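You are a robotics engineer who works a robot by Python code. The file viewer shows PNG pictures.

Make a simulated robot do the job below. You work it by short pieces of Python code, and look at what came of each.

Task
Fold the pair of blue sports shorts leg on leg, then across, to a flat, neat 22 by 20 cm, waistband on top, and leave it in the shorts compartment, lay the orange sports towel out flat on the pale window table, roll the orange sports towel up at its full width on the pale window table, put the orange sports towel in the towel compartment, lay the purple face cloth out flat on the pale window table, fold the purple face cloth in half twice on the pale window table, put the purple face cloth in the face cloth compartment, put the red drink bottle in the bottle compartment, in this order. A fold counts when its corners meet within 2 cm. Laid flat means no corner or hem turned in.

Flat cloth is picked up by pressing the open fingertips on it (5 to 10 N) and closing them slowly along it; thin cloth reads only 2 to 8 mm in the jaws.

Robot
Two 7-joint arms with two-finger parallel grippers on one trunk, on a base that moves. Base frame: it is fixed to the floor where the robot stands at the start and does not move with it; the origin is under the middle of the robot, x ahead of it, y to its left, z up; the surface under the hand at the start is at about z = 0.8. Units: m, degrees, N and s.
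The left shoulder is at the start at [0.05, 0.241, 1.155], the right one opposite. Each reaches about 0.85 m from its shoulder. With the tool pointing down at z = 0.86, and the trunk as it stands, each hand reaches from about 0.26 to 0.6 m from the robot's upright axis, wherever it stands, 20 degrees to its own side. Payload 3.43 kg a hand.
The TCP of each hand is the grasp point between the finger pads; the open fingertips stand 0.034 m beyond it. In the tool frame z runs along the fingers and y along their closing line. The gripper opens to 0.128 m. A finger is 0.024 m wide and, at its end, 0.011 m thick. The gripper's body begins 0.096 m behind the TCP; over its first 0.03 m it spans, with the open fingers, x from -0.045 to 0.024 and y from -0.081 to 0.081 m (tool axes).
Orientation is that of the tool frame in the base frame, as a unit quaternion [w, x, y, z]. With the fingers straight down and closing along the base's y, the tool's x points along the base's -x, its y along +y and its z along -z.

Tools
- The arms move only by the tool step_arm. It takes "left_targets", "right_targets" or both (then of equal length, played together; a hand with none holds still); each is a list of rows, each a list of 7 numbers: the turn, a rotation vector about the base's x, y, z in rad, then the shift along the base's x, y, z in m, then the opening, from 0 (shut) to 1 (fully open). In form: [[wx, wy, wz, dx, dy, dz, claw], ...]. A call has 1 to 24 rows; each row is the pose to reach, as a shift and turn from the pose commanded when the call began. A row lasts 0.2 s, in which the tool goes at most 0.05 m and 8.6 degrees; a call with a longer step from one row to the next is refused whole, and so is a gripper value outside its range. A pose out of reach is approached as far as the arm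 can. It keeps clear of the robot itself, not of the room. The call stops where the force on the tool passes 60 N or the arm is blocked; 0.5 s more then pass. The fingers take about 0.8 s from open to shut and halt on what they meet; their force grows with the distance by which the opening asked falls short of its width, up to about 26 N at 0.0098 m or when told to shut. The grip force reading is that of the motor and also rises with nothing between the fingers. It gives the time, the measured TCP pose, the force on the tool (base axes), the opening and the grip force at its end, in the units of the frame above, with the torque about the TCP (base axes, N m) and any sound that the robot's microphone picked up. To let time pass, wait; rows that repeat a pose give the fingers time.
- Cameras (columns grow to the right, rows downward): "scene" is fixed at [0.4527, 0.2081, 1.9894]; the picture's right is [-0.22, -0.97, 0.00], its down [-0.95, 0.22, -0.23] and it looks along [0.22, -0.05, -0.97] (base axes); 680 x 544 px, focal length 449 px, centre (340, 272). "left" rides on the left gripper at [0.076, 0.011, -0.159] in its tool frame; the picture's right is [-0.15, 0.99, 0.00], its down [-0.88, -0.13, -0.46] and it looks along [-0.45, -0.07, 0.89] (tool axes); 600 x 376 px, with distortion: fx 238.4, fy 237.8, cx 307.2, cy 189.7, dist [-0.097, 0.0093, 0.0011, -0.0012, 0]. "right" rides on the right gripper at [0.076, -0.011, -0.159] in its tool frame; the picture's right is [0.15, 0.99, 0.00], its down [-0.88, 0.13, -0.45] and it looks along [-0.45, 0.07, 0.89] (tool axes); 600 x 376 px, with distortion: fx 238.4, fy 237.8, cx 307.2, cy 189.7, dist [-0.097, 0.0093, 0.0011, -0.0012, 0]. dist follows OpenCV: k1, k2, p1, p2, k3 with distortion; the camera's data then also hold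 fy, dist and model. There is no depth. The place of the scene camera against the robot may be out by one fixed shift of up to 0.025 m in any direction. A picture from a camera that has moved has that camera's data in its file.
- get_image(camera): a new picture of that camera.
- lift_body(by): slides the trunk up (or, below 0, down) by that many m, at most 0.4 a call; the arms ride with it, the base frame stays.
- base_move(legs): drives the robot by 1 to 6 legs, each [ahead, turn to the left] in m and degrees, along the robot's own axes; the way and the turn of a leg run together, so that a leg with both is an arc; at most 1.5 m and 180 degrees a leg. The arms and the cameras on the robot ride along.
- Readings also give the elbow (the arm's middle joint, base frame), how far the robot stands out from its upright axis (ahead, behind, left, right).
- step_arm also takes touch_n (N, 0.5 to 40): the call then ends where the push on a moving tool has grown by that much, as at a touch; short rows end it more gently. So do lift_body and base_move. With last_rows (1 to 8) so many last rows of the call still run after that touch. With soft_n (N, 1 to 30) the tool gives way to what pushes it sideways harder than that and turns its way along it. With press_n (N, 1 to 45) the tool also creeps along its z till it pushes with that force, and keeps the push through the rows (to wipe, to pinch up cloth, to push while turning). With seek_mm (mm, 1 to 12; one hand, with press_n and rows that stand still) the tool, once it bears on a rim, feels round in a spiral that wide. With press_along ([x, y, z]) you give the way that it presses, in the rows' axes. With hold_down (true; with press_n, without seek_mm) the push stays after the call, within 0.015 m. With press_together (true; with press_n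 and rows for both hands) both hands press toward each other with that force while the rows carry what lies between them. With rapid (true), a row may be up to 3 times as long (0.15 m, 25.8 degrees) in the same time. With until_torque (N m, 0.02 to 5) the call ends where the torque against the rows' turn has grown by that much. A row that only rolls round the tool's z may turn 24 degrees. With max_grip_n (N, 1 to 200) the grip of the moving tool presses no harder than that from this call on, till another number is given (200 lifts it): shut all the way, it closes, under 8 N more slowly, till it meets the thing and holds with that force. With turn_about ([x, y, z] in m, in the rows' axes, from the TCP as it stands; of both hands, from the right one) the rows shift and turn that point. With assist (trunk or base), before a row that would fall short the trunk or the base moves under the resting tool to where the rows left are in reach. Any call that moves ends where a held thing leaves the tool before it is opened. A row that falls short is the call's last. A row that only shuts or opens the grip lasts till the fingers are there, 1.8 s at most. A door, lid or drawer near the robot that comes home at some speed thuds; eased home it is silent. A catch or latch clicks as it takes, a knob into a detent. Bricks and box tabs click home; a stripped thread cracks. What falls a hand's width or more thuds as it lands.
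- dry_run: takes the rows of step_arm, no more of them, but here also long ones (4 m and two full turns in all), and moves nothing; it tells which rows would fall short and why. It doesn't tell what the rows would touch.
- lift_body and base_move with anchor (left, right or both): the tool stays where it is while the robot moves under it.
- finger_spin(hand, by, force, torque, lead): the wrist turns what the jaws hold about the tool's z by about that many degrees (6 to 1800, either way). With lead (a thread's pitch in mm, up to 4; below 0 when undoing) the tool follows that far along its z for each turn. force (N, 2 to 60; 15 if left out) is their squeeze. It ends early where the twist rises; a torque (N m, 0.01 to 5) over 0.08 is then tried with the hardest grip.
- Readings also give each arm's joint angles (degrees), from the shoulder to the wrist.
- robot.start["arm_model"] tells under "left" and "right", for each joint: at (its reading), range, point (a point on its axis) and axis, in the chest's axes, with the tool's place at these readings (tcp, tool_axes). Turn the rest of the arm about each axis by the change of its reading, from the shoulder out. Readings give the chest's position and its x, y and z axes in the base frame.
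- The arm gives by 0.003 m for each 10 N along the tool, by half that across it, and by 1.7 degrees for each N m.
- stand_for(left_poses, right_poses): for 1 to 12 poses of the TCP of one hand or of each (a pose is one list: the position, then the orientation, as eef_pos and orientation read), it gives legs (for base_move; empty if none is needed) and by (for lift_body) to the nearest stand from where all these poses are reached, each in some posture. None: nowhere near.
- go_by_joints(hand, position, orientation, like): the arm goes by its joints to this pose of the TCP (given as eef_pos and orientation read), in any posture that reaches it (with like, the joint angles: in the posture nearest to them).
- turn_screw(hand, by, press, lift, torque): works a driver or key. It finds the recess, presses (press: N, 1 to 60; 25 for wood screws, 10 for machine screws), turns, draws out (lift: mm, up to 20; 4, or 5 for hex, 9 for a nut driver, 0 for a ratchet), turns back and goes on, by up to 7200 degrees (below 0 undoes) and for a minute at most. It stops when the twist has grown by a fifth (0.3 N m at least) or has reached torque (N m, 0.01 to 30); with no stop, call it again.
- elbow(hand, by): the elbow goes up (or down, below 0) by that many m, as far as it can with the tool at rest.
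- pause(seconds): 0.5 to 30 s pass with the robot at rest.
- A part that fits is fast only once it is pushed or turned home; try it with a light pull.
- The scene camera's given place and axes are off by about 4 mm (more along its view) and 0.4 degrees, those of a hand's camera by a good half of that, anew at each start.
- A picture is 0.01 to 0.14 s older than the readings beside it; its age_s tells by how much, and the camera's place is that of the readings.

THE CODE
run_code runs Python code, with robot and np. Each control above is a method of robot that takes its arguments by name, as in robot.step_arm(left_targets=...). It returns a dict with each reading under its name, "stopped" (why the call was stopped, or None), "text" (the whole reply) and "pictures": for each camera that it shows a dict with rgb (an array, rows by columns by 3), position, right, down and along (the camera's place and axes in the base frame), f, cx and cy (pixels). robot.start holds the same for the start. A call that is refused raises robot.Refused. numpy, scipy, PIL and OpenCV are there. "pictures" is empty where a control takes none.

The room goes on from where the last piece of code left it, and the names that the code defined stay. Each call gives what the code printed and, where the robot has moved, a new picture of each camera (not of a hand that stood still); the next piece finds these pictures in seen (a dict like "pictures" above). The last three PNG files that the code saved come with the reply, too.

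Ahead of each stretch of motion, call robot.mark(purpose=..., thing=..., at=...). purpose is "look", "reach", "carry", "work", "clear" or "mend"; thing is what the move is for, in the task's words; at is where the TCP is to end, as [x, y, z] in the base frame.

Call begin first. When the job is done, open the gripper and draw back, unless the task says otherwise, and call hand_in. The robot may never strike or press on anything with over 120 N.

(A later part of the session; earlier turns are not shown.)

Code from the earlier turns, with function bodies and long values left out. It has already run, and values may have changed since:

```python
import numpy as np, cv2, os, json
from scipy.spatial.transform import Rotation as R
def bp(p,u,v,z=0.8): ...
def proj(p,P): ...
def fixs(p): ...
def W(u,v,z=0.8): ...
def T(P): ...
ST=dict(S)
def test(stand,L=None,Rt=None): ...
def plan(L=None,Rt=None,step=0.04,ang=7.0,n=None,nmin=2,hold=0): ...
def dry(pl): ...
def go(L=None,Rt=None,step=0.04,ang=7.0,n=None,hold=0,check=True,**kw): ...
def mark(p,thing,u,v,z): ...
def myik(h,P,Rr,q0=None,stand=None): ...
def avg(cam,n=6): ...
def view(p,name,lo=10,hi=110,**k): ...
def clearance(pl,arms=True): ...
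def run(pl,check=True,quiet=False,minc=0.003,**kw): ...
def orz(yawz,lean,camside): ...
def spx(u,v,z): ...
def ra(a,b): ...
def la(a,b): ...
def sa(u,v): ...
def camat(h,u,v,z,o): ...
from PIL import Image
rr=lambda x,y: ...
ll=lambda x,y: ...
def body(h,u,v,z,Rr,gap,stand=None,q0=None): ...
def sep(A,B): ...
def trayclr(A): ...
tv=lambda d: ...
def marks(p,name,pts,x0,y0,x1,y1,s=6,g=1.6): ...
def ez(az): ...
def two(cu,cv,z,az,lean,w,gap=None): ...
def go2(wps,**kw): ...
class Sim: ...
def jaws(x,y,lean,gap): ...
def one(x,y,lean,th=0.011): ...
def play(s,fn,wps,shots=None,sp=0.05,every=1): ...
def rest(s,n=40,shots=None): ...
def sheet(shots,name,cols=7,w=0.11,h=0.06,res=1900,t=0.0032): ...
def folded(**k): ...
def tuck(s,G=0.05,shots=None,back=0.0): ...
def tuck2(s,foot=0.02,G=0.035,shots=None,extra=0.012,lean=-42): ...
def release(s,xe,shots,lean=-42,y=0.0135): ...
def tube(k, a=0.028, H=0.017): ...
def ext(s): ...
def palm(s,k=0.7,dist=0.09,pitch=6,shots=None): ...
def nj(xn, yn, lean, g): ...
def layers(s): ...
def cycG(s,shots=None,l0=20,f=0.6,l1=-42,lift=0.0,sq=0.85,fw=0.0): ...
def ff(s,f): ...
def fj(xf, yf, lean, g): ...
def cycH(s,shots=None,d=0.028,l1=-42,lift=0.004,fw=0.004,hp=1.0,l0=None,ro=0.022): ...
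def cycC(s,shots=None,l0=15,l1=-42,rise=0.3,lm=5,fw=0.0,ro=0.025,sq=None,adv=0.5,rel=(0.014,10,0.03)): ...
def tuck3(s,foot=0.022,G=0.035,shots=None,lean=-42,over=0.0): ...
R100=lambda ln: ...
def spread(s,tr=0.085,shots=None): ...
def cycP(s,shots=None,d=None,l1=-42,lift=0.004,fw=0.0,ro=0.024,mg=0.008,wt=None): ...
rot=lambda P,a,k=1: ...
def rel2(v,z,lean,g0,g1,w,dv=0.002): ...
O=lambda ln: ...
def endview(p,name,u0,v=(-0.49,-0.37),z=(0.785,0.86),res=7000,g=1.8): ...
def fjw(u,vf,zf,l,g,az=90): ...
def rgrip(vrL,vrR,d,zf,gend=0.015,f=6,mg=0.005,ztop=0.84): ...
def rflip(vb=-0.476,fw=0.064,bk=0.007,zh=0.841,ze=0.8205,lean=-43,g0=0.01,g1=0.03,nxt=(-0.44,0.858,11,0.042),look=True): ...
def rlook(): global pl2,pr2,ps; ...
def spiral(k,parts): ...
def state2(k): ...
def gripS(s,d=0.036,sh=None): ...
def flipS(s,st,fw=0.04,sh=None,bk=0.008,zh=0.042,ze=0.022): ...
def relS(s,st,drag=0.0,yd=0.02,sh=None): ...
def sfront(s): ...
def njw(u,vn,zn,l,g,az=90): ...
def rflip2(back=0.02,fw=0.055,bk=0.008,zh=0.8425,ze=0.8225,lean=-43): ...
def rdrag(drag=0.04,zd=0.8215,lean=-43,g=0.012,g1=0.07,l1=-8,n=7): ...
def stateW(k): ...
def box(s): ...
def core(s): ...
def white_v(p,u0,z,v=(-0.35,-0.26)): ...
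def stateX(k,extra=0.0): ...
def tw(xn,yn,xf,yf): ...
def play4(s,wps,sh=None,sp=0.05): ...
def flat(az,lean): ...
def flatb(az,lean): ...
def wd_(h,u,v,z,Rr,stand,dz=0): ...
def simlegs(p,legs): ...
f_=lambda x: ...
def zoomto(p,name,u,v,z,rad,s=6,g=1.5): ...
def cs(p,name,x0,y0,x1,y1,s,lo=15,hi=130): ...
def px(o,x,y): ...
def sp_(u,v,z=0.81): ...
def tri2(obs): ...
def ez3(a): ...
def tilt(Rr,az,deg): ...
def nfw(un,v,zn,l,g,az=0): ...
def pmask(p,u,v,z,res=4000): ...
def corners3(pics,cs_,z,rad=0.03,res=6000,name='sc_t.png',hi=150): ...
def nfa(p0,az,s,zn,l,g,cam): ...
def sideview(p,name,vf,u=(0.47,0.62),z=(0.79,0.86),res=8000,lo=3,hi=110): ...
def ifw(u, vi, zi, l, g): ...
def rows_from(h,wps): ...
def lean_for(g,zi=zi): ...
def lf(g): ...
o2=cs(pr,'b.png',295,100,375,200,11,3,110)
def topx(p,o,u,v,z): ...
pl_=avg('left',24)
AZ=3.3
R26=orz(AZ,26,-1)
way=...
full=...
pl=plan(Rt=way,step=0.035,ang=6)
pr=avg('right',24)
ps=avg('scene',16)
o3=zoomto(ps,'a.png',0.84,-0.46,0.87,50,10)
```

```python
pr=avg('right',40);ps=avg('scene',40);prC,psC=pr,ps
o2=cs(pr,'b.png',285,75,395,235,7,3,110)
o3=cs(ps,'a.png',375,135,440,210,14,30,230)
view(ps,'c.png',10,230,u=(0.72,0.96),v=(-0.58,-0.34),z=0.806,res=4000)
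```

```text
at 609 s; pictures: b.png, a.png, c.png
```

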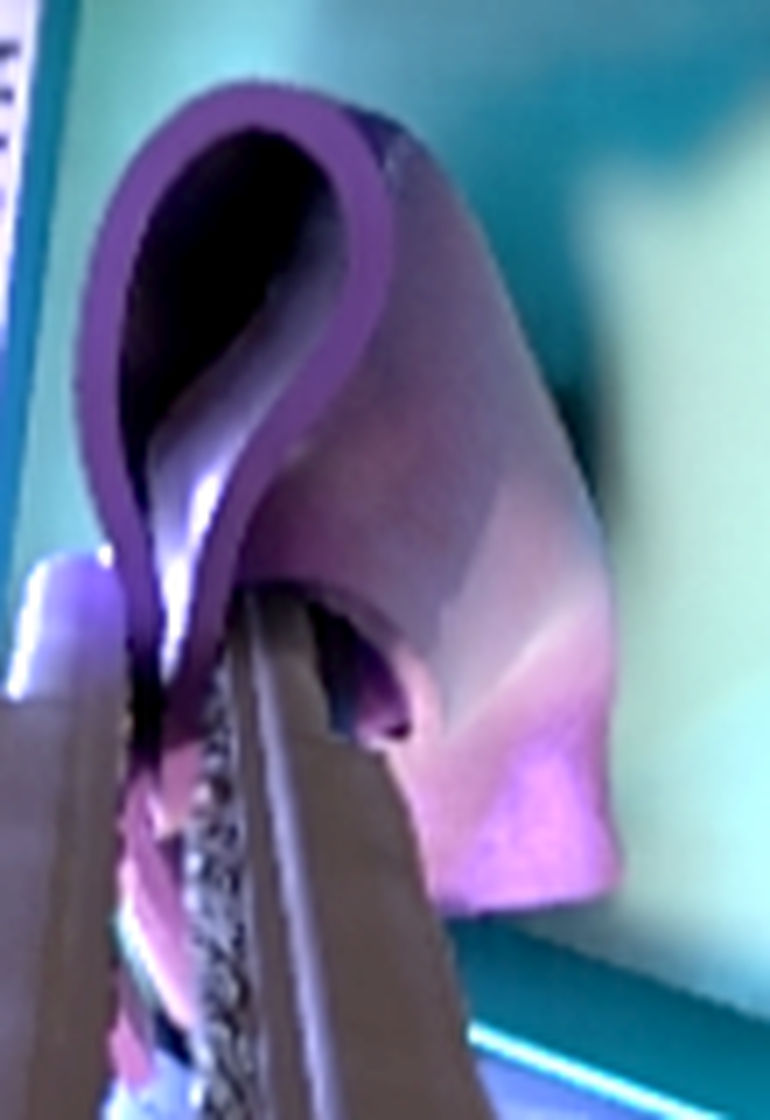

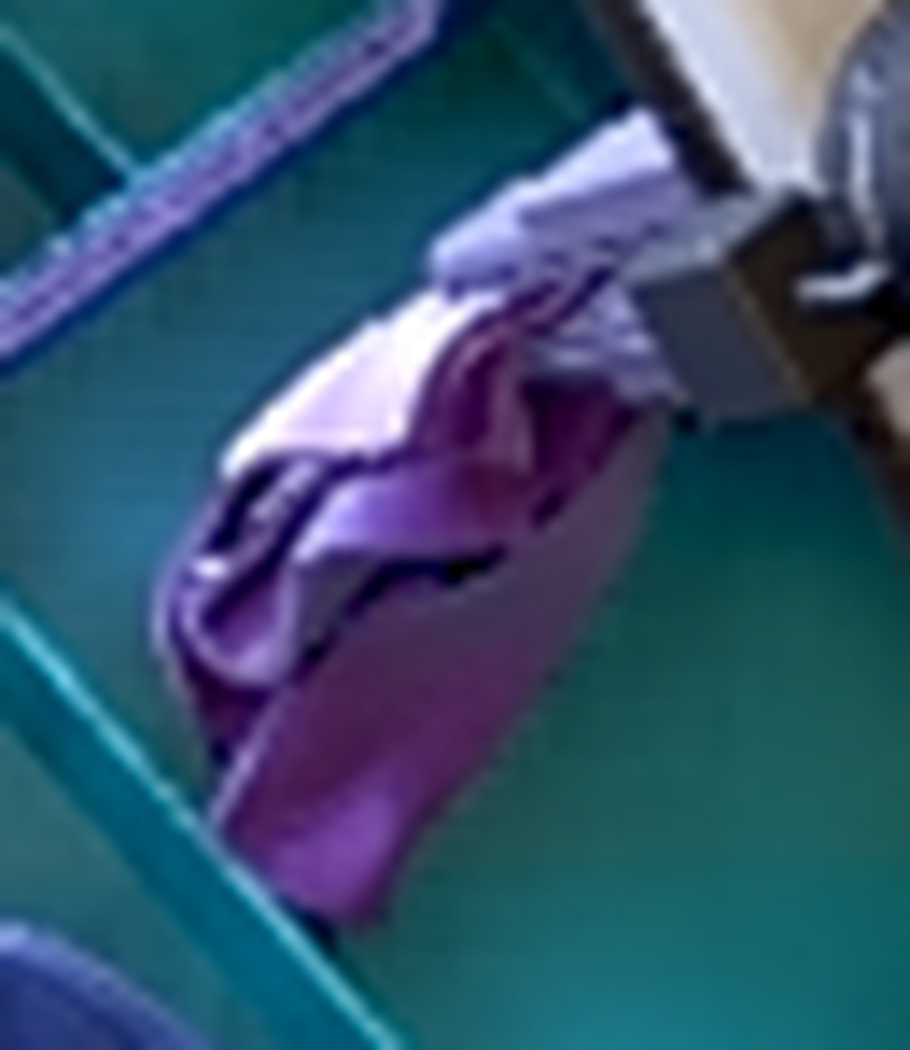

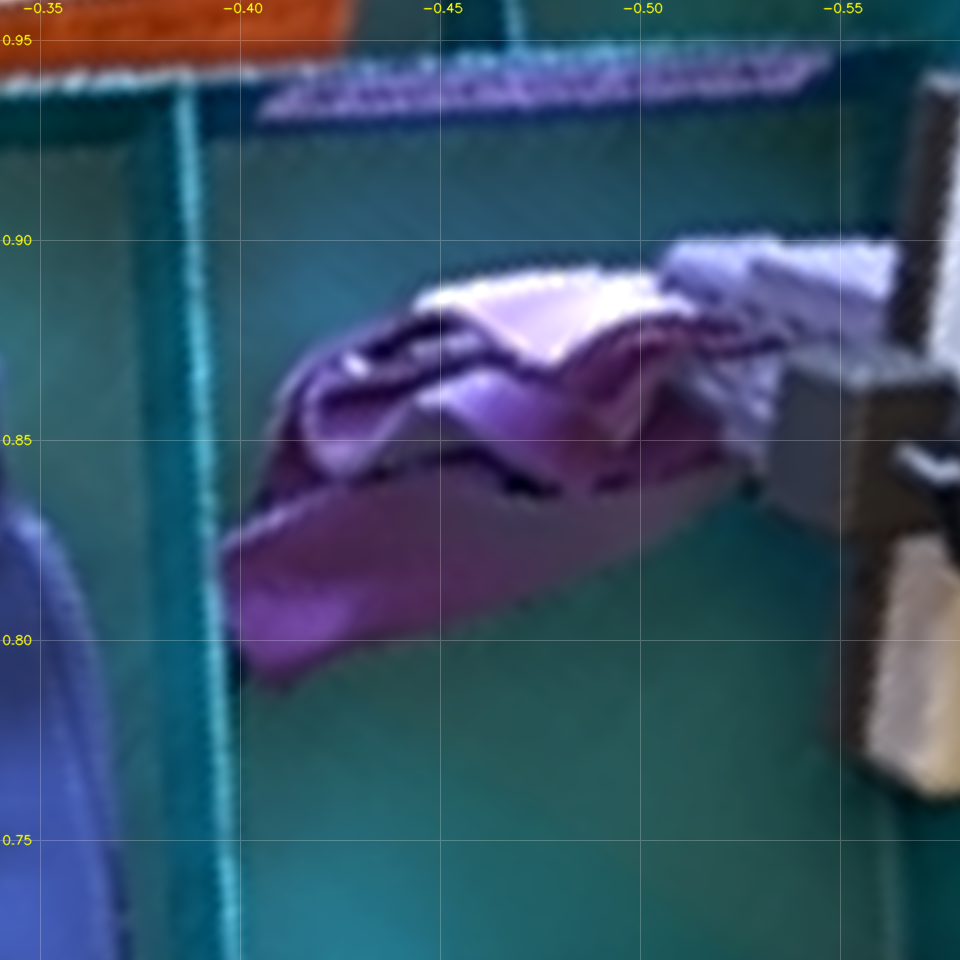

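```python
print('low tip',tri2([(pr,px(o2,618,885)),(ps,px(o3,365,922))]))
def epi(pa,xy,pb,ob,zs):
    for z in zs:
        X=bp(fixs(pa) if pa is ps else pa,*xy,z);q=T(X);print('  ',q.round(3),topx(pb,ob,*q))
print('low tip');epi(pr,px(o2,618,885),ps,o3,(0.805,0.815,0.825))
print('bottom boundary at finger');epi(pr,px(o2,440,912),ps,o3,(0.805,0.815,0.825,0.84,0.86))
print('edge turn');epi(pr,px(o2,410,725),ps,o3,(0.85,0.87,0.89,0.91))
print('silhouette');epi(pr,px(o2,605,560),ps,o3,(0.81,0.82,0.83,0.85,0.87))
print('scene K?');epi(ps,px(o3,220,835),pr,o2,(0.805,0.82,0.835,0.85))
print('scene A fold');epi(ps,px(o3,160,620),pr,o2,(0.82,0.835,0.85,0.87))
print('scene L4 corner');epi(ps,px(o3,225,465),pr,o2,(0.89,0.91,0.93,0.95))
```

```text
low tip (array([ 0.7834, -0.4041,  0.818 ]), [0.0027, 0.0027])
low tip
   [ 0.781 -0.399  0.805] (np.float64(351.0), np.float64(978.0))
   [ 0.781 -0.404  0.815] (np.float64(379.0), np.float64(948.0))
   [ 0.78  -0.408  0.825] (np.float64(406.0), np.float64(917.0))
bottom boundary at finger
   [ 0.812 -0.378  0.805] (np.float64(176.0), np.float64(916.0))
   [ 0.811 -0.384  0.815] (np.float64(208.0), np.float64(888.0))
   [ 0.809 -0.389  0.825] (np.float64(240.0), np.float64(859.0))
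   [ 0.807 -0.397  0.84 ] (np.float64(289.0), np.float64(814.0))
   [ 0.804 -0.408  0.86 ] (np.float64(357.0), np.float64(753.0))
edge turn
   [ 0.82  -0.434  0.85 ] (np.float64(403.0), np.float64(642.0))
   [ 0.816 -0.442  0.87 ] (np.float64(466.0), np.float64(590.0))
   [ 0.812 -0.451  0.89 ] (np.float64(531.0), np.float64(536.0))
   [ 0.808 -0.46   0.91 ] (np.float64(598.0), np.float64(480.0))
silhouette
   [ 0.804 -0.46   0.81 ] (np.float64(529.0), np.float64(720.0))
   [ 0.802 -0.463  0.82 ] (np.float64(552.0), np.float64(696.0))
   [ 0.801 -0.465  0.83 ] (np.float64(575.0), np.float64(672.0))
   [ 0.799 -0.471  0.85 ] (np.float64(622.0), np.float64(622.0))
   [ 0.796 -0.477  0.87 ] (np.float64(671.0), np.float64(571.0))
scene K?
   [ 0.821 -0.396  0.805] (np.float64(423.0), np.float64(821.0))
   [ 0.817 -0.391  0.82 ] (np.float64(413.0), np.float64(879.0))
   [ 0.813 -0.385  0.835] (np.float64(401.0), np.float64(942.0))
   [ 0.809 -0.38   0.85 ] (np.float64(388.0), np.float64(1009.0))
scene A fold
   [ 0.861 -0.409  0.82 ] (np.float64(231.0), np.float64(716.0))
   [ 0.856 -0.403  0.835] (np.float64(215.0), np.float64(774.0))
   [ 0.852 -0.398  0.85 ] (np.float64(198.0), np.float64(837.0))
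   [ 0.845 -0.391  0.87 ] (np.float64(173.0), np.float64(928.0))
scene L4 corner
   [ 0.857 -0.413  0.89 ] (np.float64(81.0), np.float64(836.0))
   [ 0.851 -0.405  0.91 ] (np.float64(47.0), np.float64(945.0))
   [ 0.844 -0.397  0.93 ] (np.float64(9.0), np.float64(1067.0))
   [ 0.837 -0.389  0.95 ] (np.float64(-35.0), np.float64(1205.0))
at 609 s; pictures: none, as the robot has not moved
```

```python
mark('mend','purple face cloth',0.775,-0.472,1.005)
r=go(Rt=[(0.825,-0.470,0.975,R26,None),(0.775,-0.472,1.008,R26,None)],step=0.02)
pr=avg('right',24);ps=avg('scene',24)
o2=cs(pr,'b.png',270,60,430,250,6,3,130)
o3=zoomto(ps,'a.png',0.78,-0.46,0.92,42,12,1.3)
```

```text
t=611.1 base [ 0.1214 -0.011 ] -0.4 chestz 1.1531
   left tip [0.4501 0.3303 0.9798] gap 0.1098 gf 0.1 F [ 0.1 -0.  -1.3] q [ 120   80 -102  126  105 -101 -130]
   right tip [ 0.7743 -0.4712  1.008 ] gap 0.0090 gf 19.7 F [ 0.3 -0.  -1. ] q [ 112   52 -111   60  -78   68   92]
at 613 s; pictures: scene, right, b.png, a.png
```

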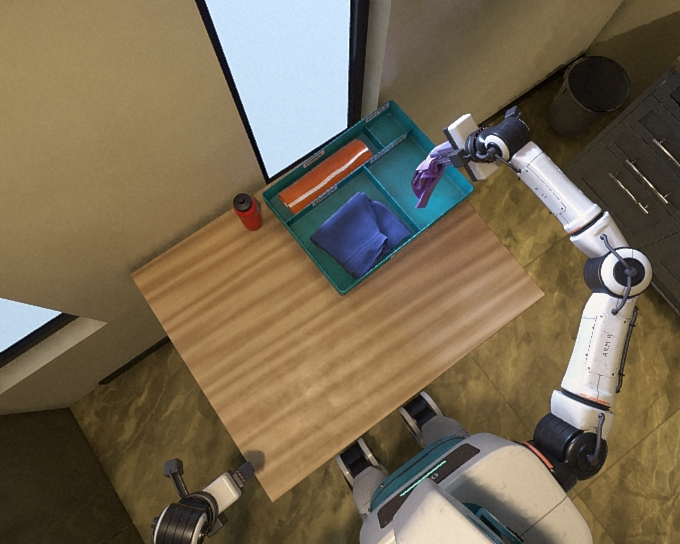

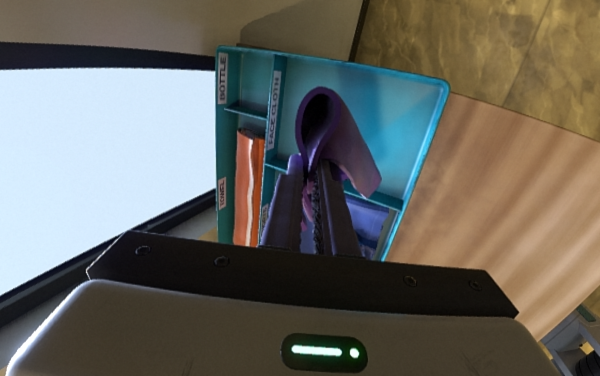

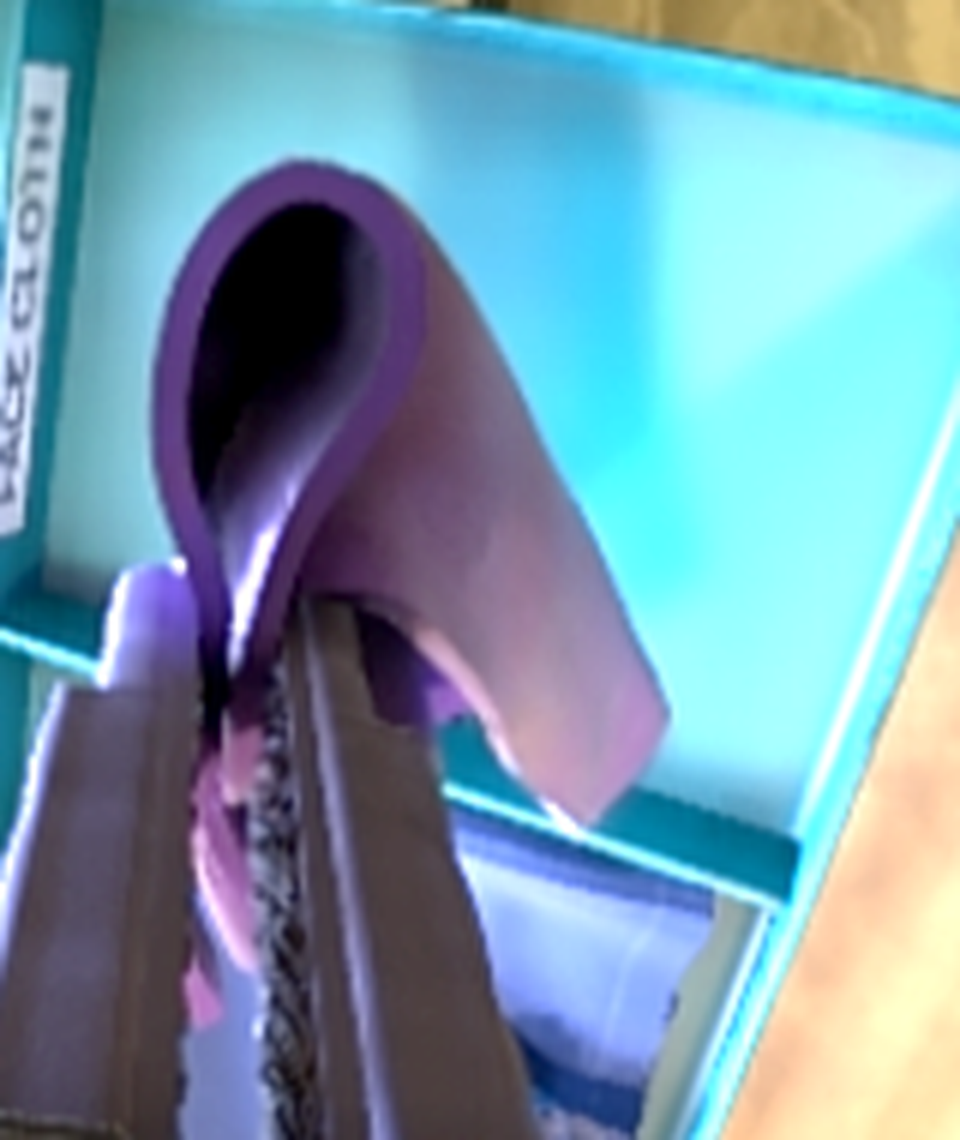

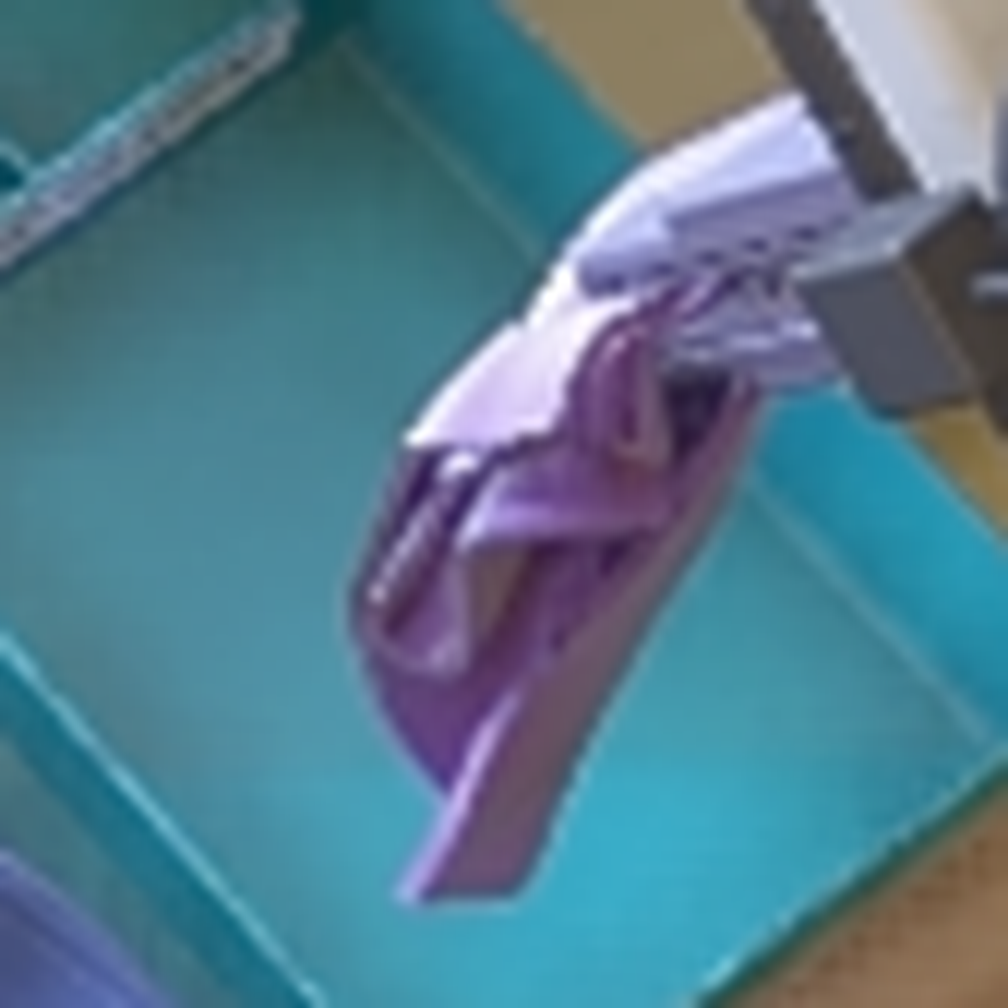

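```python
prD,psD,o2D,o3D=pr,ps,o2,o3
print('K',tri2([(pr,px(o2,582,833)),(ps,px(o3,397,903))]))
print('hem fold',tri2([(pr,px(o2,668,715)),(ps,px(o3,522,897))]))
print('L4 corner');epi(ps,px(o3,400,440),pr,o2,(0.98,0.99,1.0,1.01,1.02))
print('L2 corner?');epi(ps,px(o3,465,540),pr,o2,(0.96,0.98,1.0,1.02))
print('A fold');epi(ps,px(o3,350,615),pr,o2,(0.90,0.92,0.94))
print('B fold');epi(ps,px(o3,430,670),pr,o2,(0.90,0.92,0.94))
print('A hem low');epi(ps,px(o3,445,790),pr,o2,(0.86,0.88,0.90,0.92))
print('edge arc');epi(pr,px(o2,420,630),ps,o3,(0.94,0.96,0.98,1.0))
print('edge arc');epi(pr,px(o2,500,740),ps,o3,(0.90,0.92,0.94,0.96))
print('silh');epi(pr,px(o2,560,470),ps,o3,(0.88,0.90,0.92,0.94))
```

```text
K (array([ 0.7298, -0.4   ,  0.8783]), [0.0033, 0.0033])
hem fold (array([ 0.7201, -0.4294,  0.8621]), [0.0015, 0.0015])
L4 corner
   [ 0.79  -0.424  0.98 ] (np.float64(162.0), np.float64(809.0))
   [ 0.787 -0.419  0.99 ] (np.float64(146.0), np.float64(858.0))
   [ 0.784 -0.415  1.   ] (np.float64(128.0), np.float64(909.0))
   [ 0.781 -0.411  1.01 ] (np.float64(109.0), np.float64(963.0))
   [ 0.778 -0.406  1.02 ] (np.float64(90.0), np.float64(1021.0))
L2 corner?
   [ 0.77  -0.429  0.96 ] (np.float64(310.0), np.float64(782.0))
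   [ 0.765 -0.421  0.98 ] (np.float64(283.0), np.float64(876.0))
   [ 0.76  -0.412  1.   ] (np.float64(253.0), np.float64(981.0))
   [ 0.754 -0.404  1.02 ] (np.float64(218.0), np.float64(1098.0))
A fold
   [ 0.787 -0.424  0.9  ] (np.float64(339.0), np.float64(681.0))
   [ 0.782 -0.416  0.92 ] (np.float64(319.0), np.float64(751.0))
   [ 0.776 -0.408  0.94 ] (np.float64(297.0), np.float64(827.0))
B fold
   [ 0.767 -0.43   0.9  ] (np.float64(429.0), np.float64(688.0))
   [ 0.762 -0.422  0.92 ] (np.float64(411.0), np.float64(760.0))
   [ 0.757 -0.414  0.94 ] (np.float64(392.0), np.float64(838.0))
A hem low
   [ 0.752 -0.432  0.86 ] (np.float64(538.0), np.float64(656.0))
   [ 0.748 -0.424  0.88 ] (np.float64(526.0), np.float64(717.0))
   [ 0.743 -0.416  0.9  ] (np.float64(512.0), np.float64(785.0))
   [ 0.738 -0.408  0.92 ] (np.float64(496.0), np.float64(859.0))
edge arc
   [ 0.763 -0.458  0.94 ] (np.float64(575.0), np.float64(535.0))
   [ 0.759 -0.465  0.96 ] (np.float64(637.0), np.float64(490.0))
   [ 0.754 -0.473  0.98 ] (np.float64(701.0), np.float64(444.0))
   [ 0.749 -0.48   1.   ] (np.float64(767.0), np.float64(396.0))
edge arc
   [ 0.749 -0.425  0.9  ] (np.float64(462.0), np.float64(748.0))
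   [ 0.746 -0.434  0.92 ] (np.float64(520.0), np.float64(699.0))
   [ 0.743 -0.443  0.94 ] (np.float64(580.0), np.float64(648.0))
   [ 0.74  -0.451  0.96 ] (np.float64(641.0), np.float64(596.0))
silh
   [ 0.757 -0.48   0.88 ] (np.float64(620.0), np.float64(617.0))
   [ 0.754 -0.485  0.9  ] (np.float64(664.0), np.float64(579.0))
   [ 0.751 -0.49   0.92 ] (np.float64(711.0), np.float64(539.0))
   [ 0.747 -0.494  0.94 ] (np.float64(759.0), np.float64(498.0))
at 613 s; pictures: none, as the robot has not moved
```

```python
mark('mend','purple face cloth',0.852,-0.466,0.903)
way=[(0.795,-0.458,0.975,orz(AZ,26,-1),None),(0.812,-0.456,0.948,orz(AZ,27,-1),None),(0.836,-0.462,0.924,orz(AZ,29,-1),None),(0.852,-0.466,0.903,orz(AZ,30,-1),None)]
r=go(Rt=way,step=0.014)
pr=avg('right',24);ps=avg('scene',24)
o2=cs(pr,'b.png',270,60,450,260,5,3,130)
o3=zoomto(ps,'a.png',0.81,-0.46,0.85,42,12,1.3)
```

```text
t=615.9 base [ 0.1214 -0.011 ] -0.4 chestz 1.1531
   left tip [0.45   0.3302 0.98  ] gap 0.1098 gf 0.0 F [ 0.1  0.5 -1.2] q [ 120   80 -102  126  105 -101 -130]
   right tip [ 0.8526 -0.4654  0.9025] gap 0.0090 gf 18.7 F [-1.4 -0.3  1. ] q [  93   39 -106   36  -72   54   81]
at 616 s; pictures: scene, right, b.png, a.png
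```

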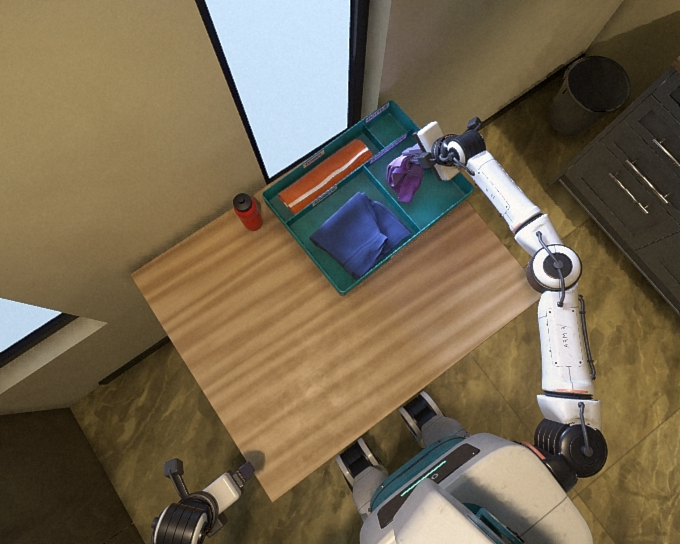

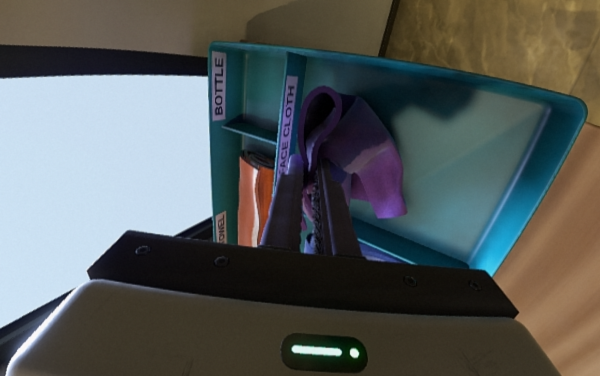

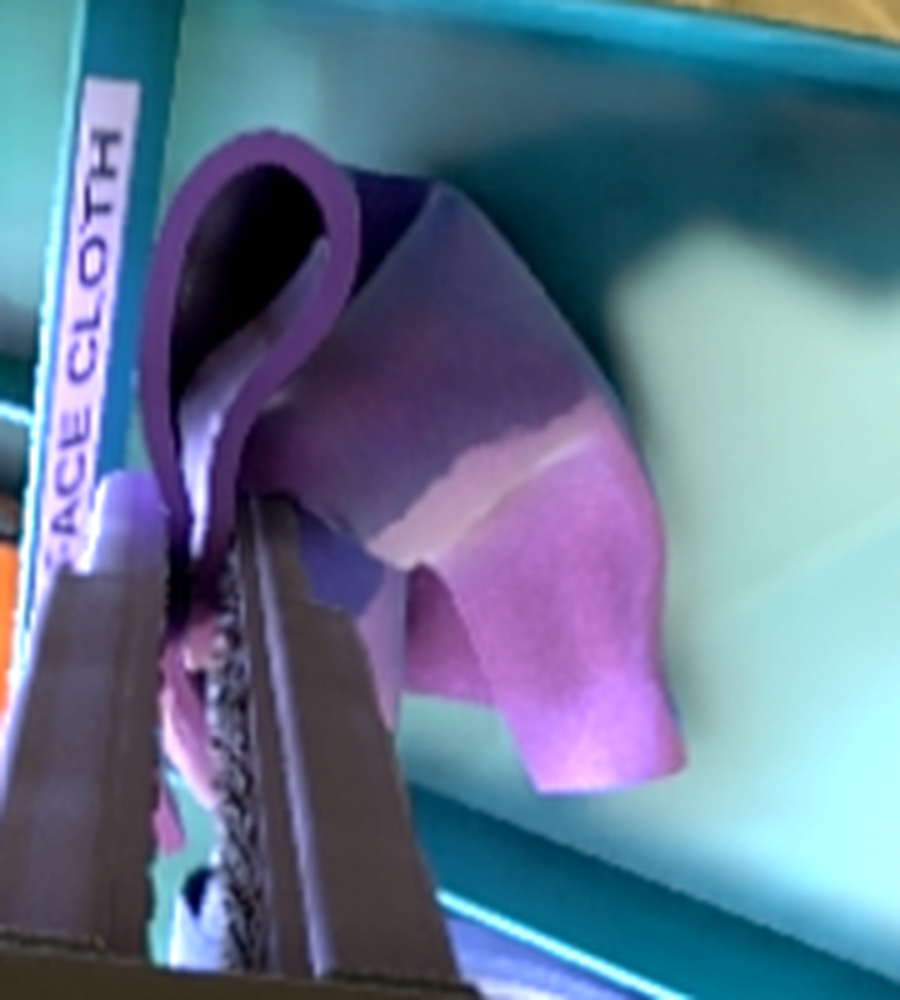

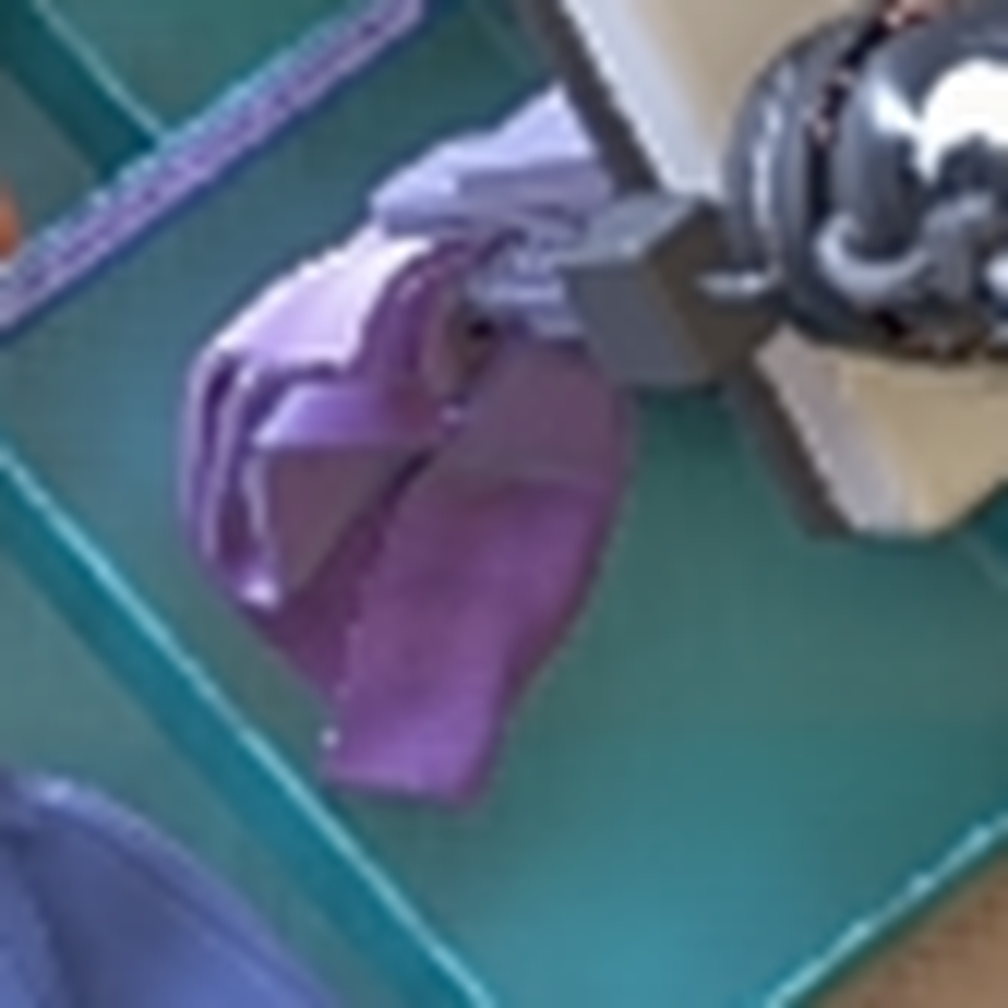

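```python
for k_ in ST:
    if 'stand' in k_ or 'out' in k_: print(k_,ST[k_])
Rh=orz(AZ,12,-1)
R_=[(0.835,-0.468,0.96,orz(AZ,28,-1),None),(0.76,-0.44,1.045,orz(AZ,24,-1),None),(0.60,-0.22,1.08,orz(AZ,16,-1),None),(0.54,-0.07,1.08,Rh,None)]
L_=[(0.452,0.325,0.982,orz(85,0,-1),0.10),(0.46,0.29,0.99,orz(55,0,-1),0.08),(0.48,0.2,0.995,tilt(orz(20,0,-1),90,35),0.06),(0.495,0.13,0.995,flat(-90,58),0.045)]
print(np.degrees((flat(-90,0)*orz(0,0,-1).inv()).magnitude()))
pl=plan(L_,R_,step=0.04);print(len(pl['left']),clearance(pl),dry(pl)[:400])
def Rin(side,inw,fw):
    """tool for a top corner: leaning inward by inw, fingers pointing forward (+u) by fw; camera on top"""
    return tilt(flat(-90*side,inw),180,fw)
for fw in (0,20,35,45):
  for inw in (30,45):
    print(fw,inw,myik('left',W(0.52,0.21,0.82),Rin(1,inw,fw)) if False else '',test.__doc__ if False else '',wd_('left',0.52,0.21,0.82,Rin(1,inw,fw),(0.1214,-0.011,-0.4)),wd_('right',0.52,-0.01,0.82,Rin(-1,inw,fw),(0.1214,-0.011,-0.4)))
```

```text
stands out [0.75, 0.28, 0.61, 0.56]
left joints allow a turn about the tool's z of [40.0, -300.0]
right joints allow a turn about the tool's z of [90.0, -250.0]
6.3611093629270335e-15
18 (0.195, 17, (5, 0)) left hand would fall short: row 10, 11, 12, 13, 14, 15, 16, 17, 18 (row 10: joint 6, 7 at its end (1 is at the shoulder); short by 0.006 m and 4.0 degrees; another posture of the arm reaches the last pose; with assist the robot looks for a place from which the rows are in reach)
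0 30   0.379 0.38
0 45   0.413 0.382
20 30   0.313 0.313
20 45   0.364 0.329
35 30   0.281 0.281
35 45   0.343 0.304
45 30   0.274 0.273
45 45   0.338 0.298
at 616 s; pictures: scene
```

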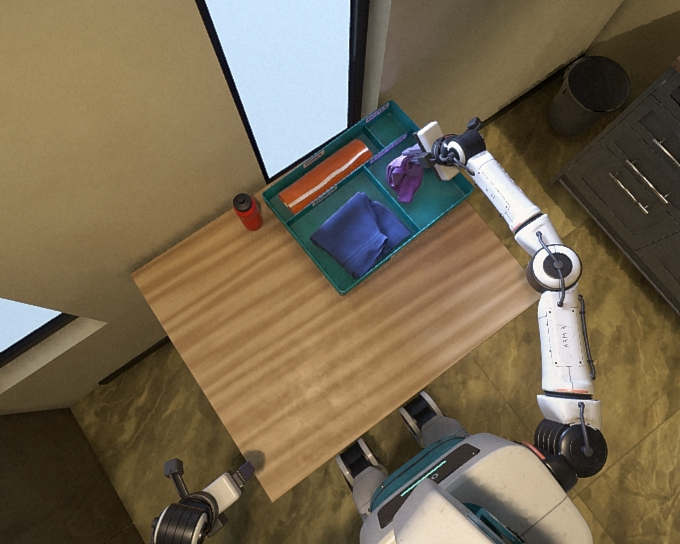

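```python
def Rin(side,inw,fw,yaw=0):
    """tool at a top corner: wrist outward by inw and toward the robot by fw; closing along u, camera outboard"""
    return R.from_rotvec([0,0,np.radians(yaw)])*tilt(tilt(orz(0,0,side),90*side,inw),180,fw)
L_=[(0.452,0.325,0.982,orz(100,0,-1),0.10),(0.46,0.29,0.99,orz(130,0,-1),0.08),(0.48,0.2,0.995,tilt(orz(165,0,-1),90,30),0.06),(0.495,0.13,1.0,Rin(1,55,0),0.045)]
pl=plan(L_,R_,step=0.04);print(len(pl['left']),clearance(pl),dry(pl)[:400])
S0=(0.1214,-0.011,-0.4)
for inw in (30,45):
    Ls=[(0.495,0.13,1.0,Rin(1,55,0)),(0.50,0.02,0.95,Rin(1,55,0)),(0.52,0.10,1.18,Rin(1,inw,0)),(0.48,0.21,1.08,Rin(1,inw,0)),(0.66,0.21,0.92,Rin(1,inw,25)),(0.53,0.21,0.82,Rin(1,inw,40))]
    Rs=[(0.76,-0.44,1.045,orz(AZ,24,-1)),(0.54,-0.07,1.08,Rh),(0.52,-0.1,1.0,Rin(-1,50,0)),(0.52,0.06,0.95,Rin(-1,80,0)),(0.48,-0.01,1.08,Rin(-1,inw,0)),(0.66,-0.01,0.92,Rin(-1,inw,25)),(0.53,-0.01,0.82,Rin(-1,inw,40))]
    print(inw,test(S0,L=Ls)[:300]);print(inw,test(S0,Rt=Rs)[:300])
```

```text
17 (0.193, 16, (0, 0)) every row is in reach
30 every row is in reach
30 every row is in reach
45 every row is in reach
45 every row is in reach
at 616 s; pictures: scene
```

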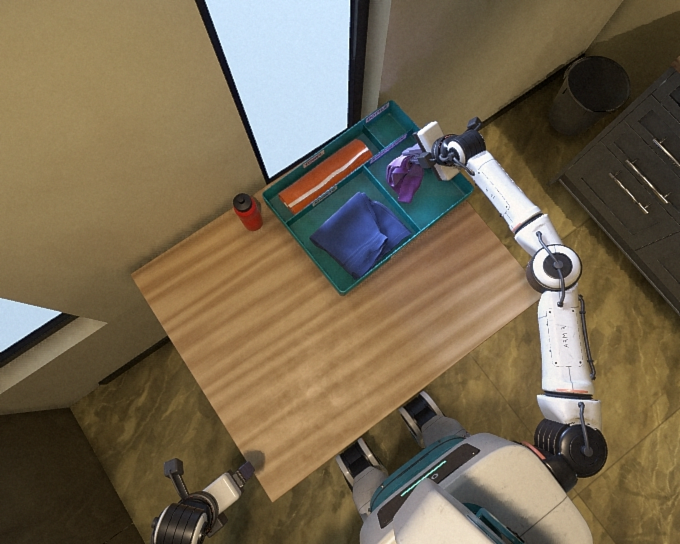

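```python
mark('mend','purple face cloth',0.54,-0.07,1.08)
r=run(pl)
pl_=avg('left',24);pr=avg('right',24);ps=avg('scene',24)
Image.fromarray(pl_['rgb']).resize((1200,752),Image.LANCZOS).save('c.png')
o2=cs(pr,'b.png',270,60,430,250,6,3,130)
o3=zoomto(ps,'a.png',0.52,-0.01,0.97,50,10,1.3)
```

```text
t=619.9 base [ 0.1214 -0.011 ] -0.4 chestz 1.1531
   left tip [0.4952 0.1296 0.9999] gap 0.0447 gf 0.0 F [1.5 1.7 1.9] q [ 108   78 -109  119  141  -55  -66]
   right tip [ 0.5396 -0.0696  1.0806] gap 0.0087 gf 19.0 F [ 1.2 -0.8 -0.2] q [ 134   23 -104  103  -62   82  162]
at 622 s; pictures: scene, right, left, c.png, b.png, a.png
```

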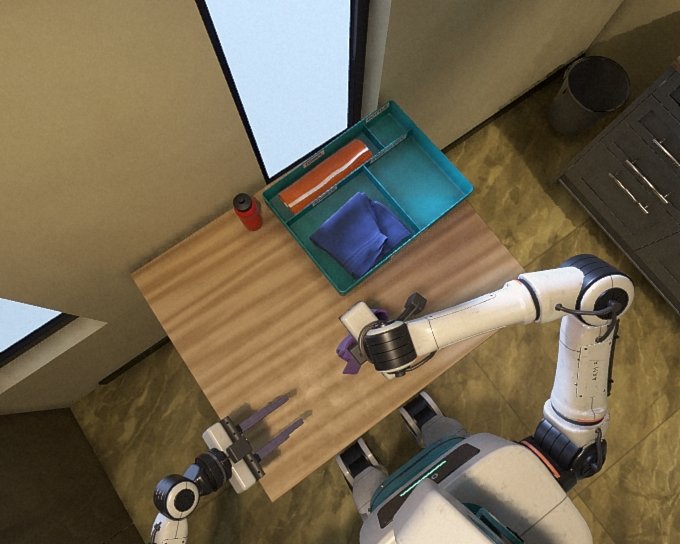

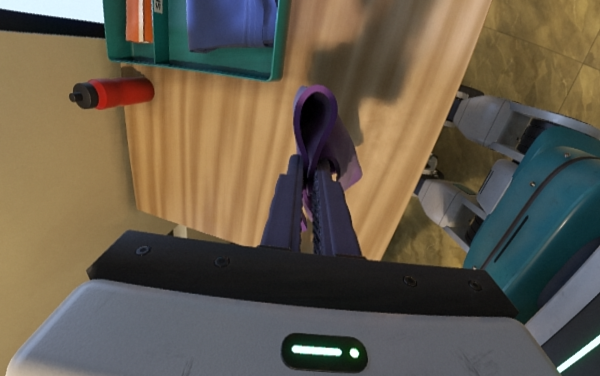

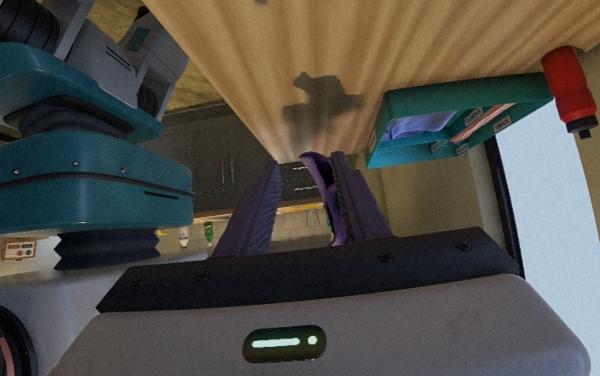

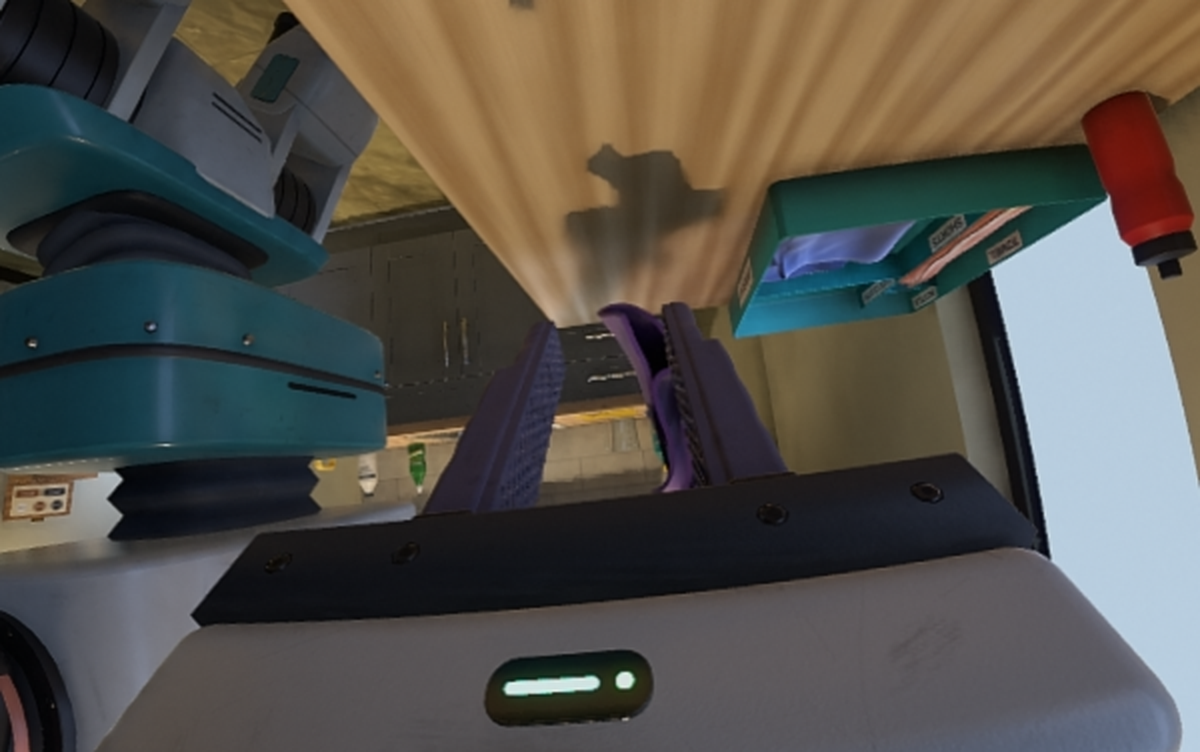

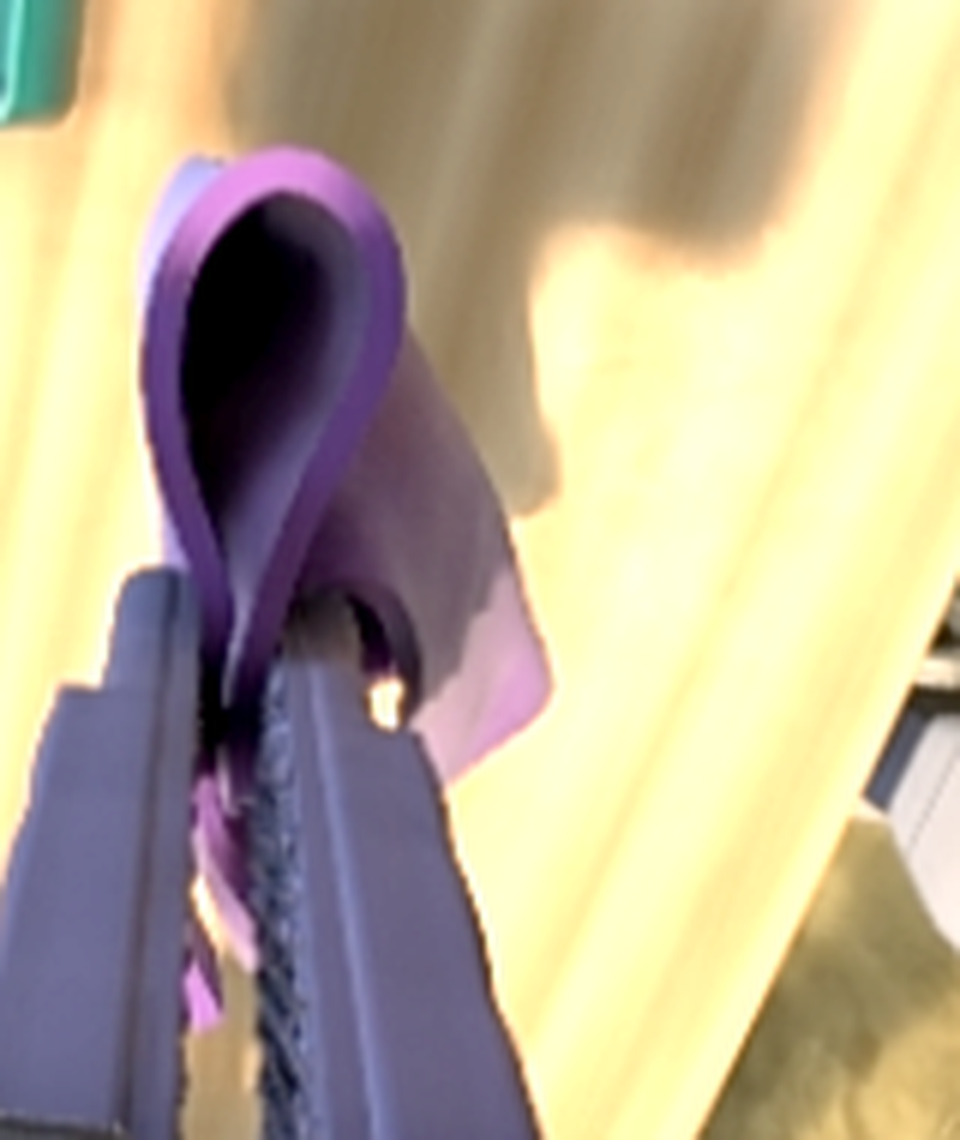

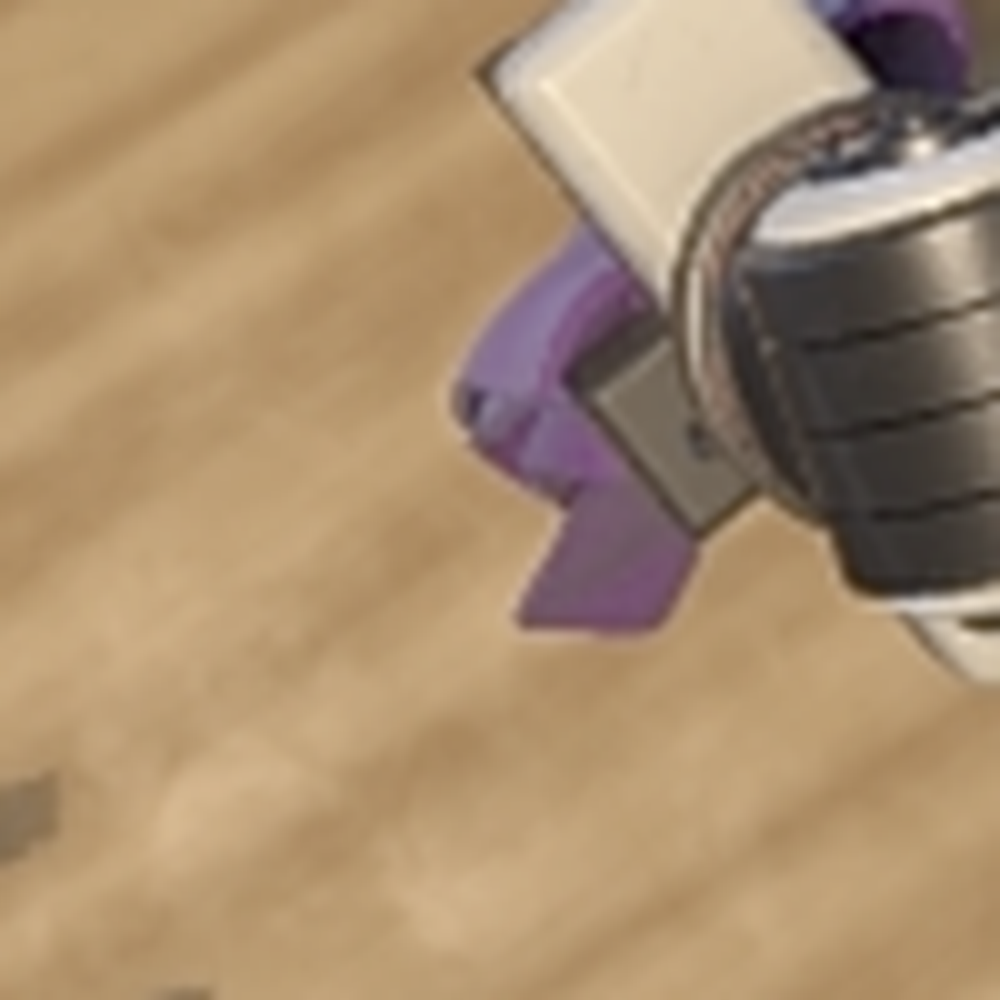

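```python
pl_=avg('left',40)
o1=cs(pl_,'c.png',285,140,355,250,10,3,90)
print('K along scene ray');epi(ps,px(o3,517,625),pl_,o1,(0.93,0.94,0.95,0.96,0.97))
print('F along scene ray');epi(ps,px(o3,660,630),pl_,o1,(0.92,0.93,0.94,0.95))
print(tri2([(pr,px(o2,552,690)),(ps,px(o3,660,630))]))
```

```text
K along scene ray
   [0.499 0.002 0.93 ] (np.float64(259.0), np.float64(11.0))
   [0.499 0.002 0.94 ] (np.float64(267.0), np.float64(76.0))
   [0.498 0.003 0.95 ] (np.float64(275.0), np.float64(143.0))
   [0.498 0.003 0.96 ] (np.float64(284.0), np.float64(210.0))
   [0.498 0.003 0.97 ] (np.float64(292.0), np.float64(277.0))
F along scene ray
   [ 0.478 -0.024  0.92 ] (np.float64(135.0), np.float64(26.0))
   [ 0.479 -0.024  0.93 ] (np.float64(143.0), np.float64(86.0))
   [ 0.479 -0.023  0.94 ] (np.float64(151.0), np.float64(146.0))
   [ 0.479 -0.023  0.95 ] (np.float64(159.0), np.float64(207.0))
(array([ 0.4773, -0.0239,  0.9364]), [0.0014, 0.0014])
at 622 s; pictures: c.png
```

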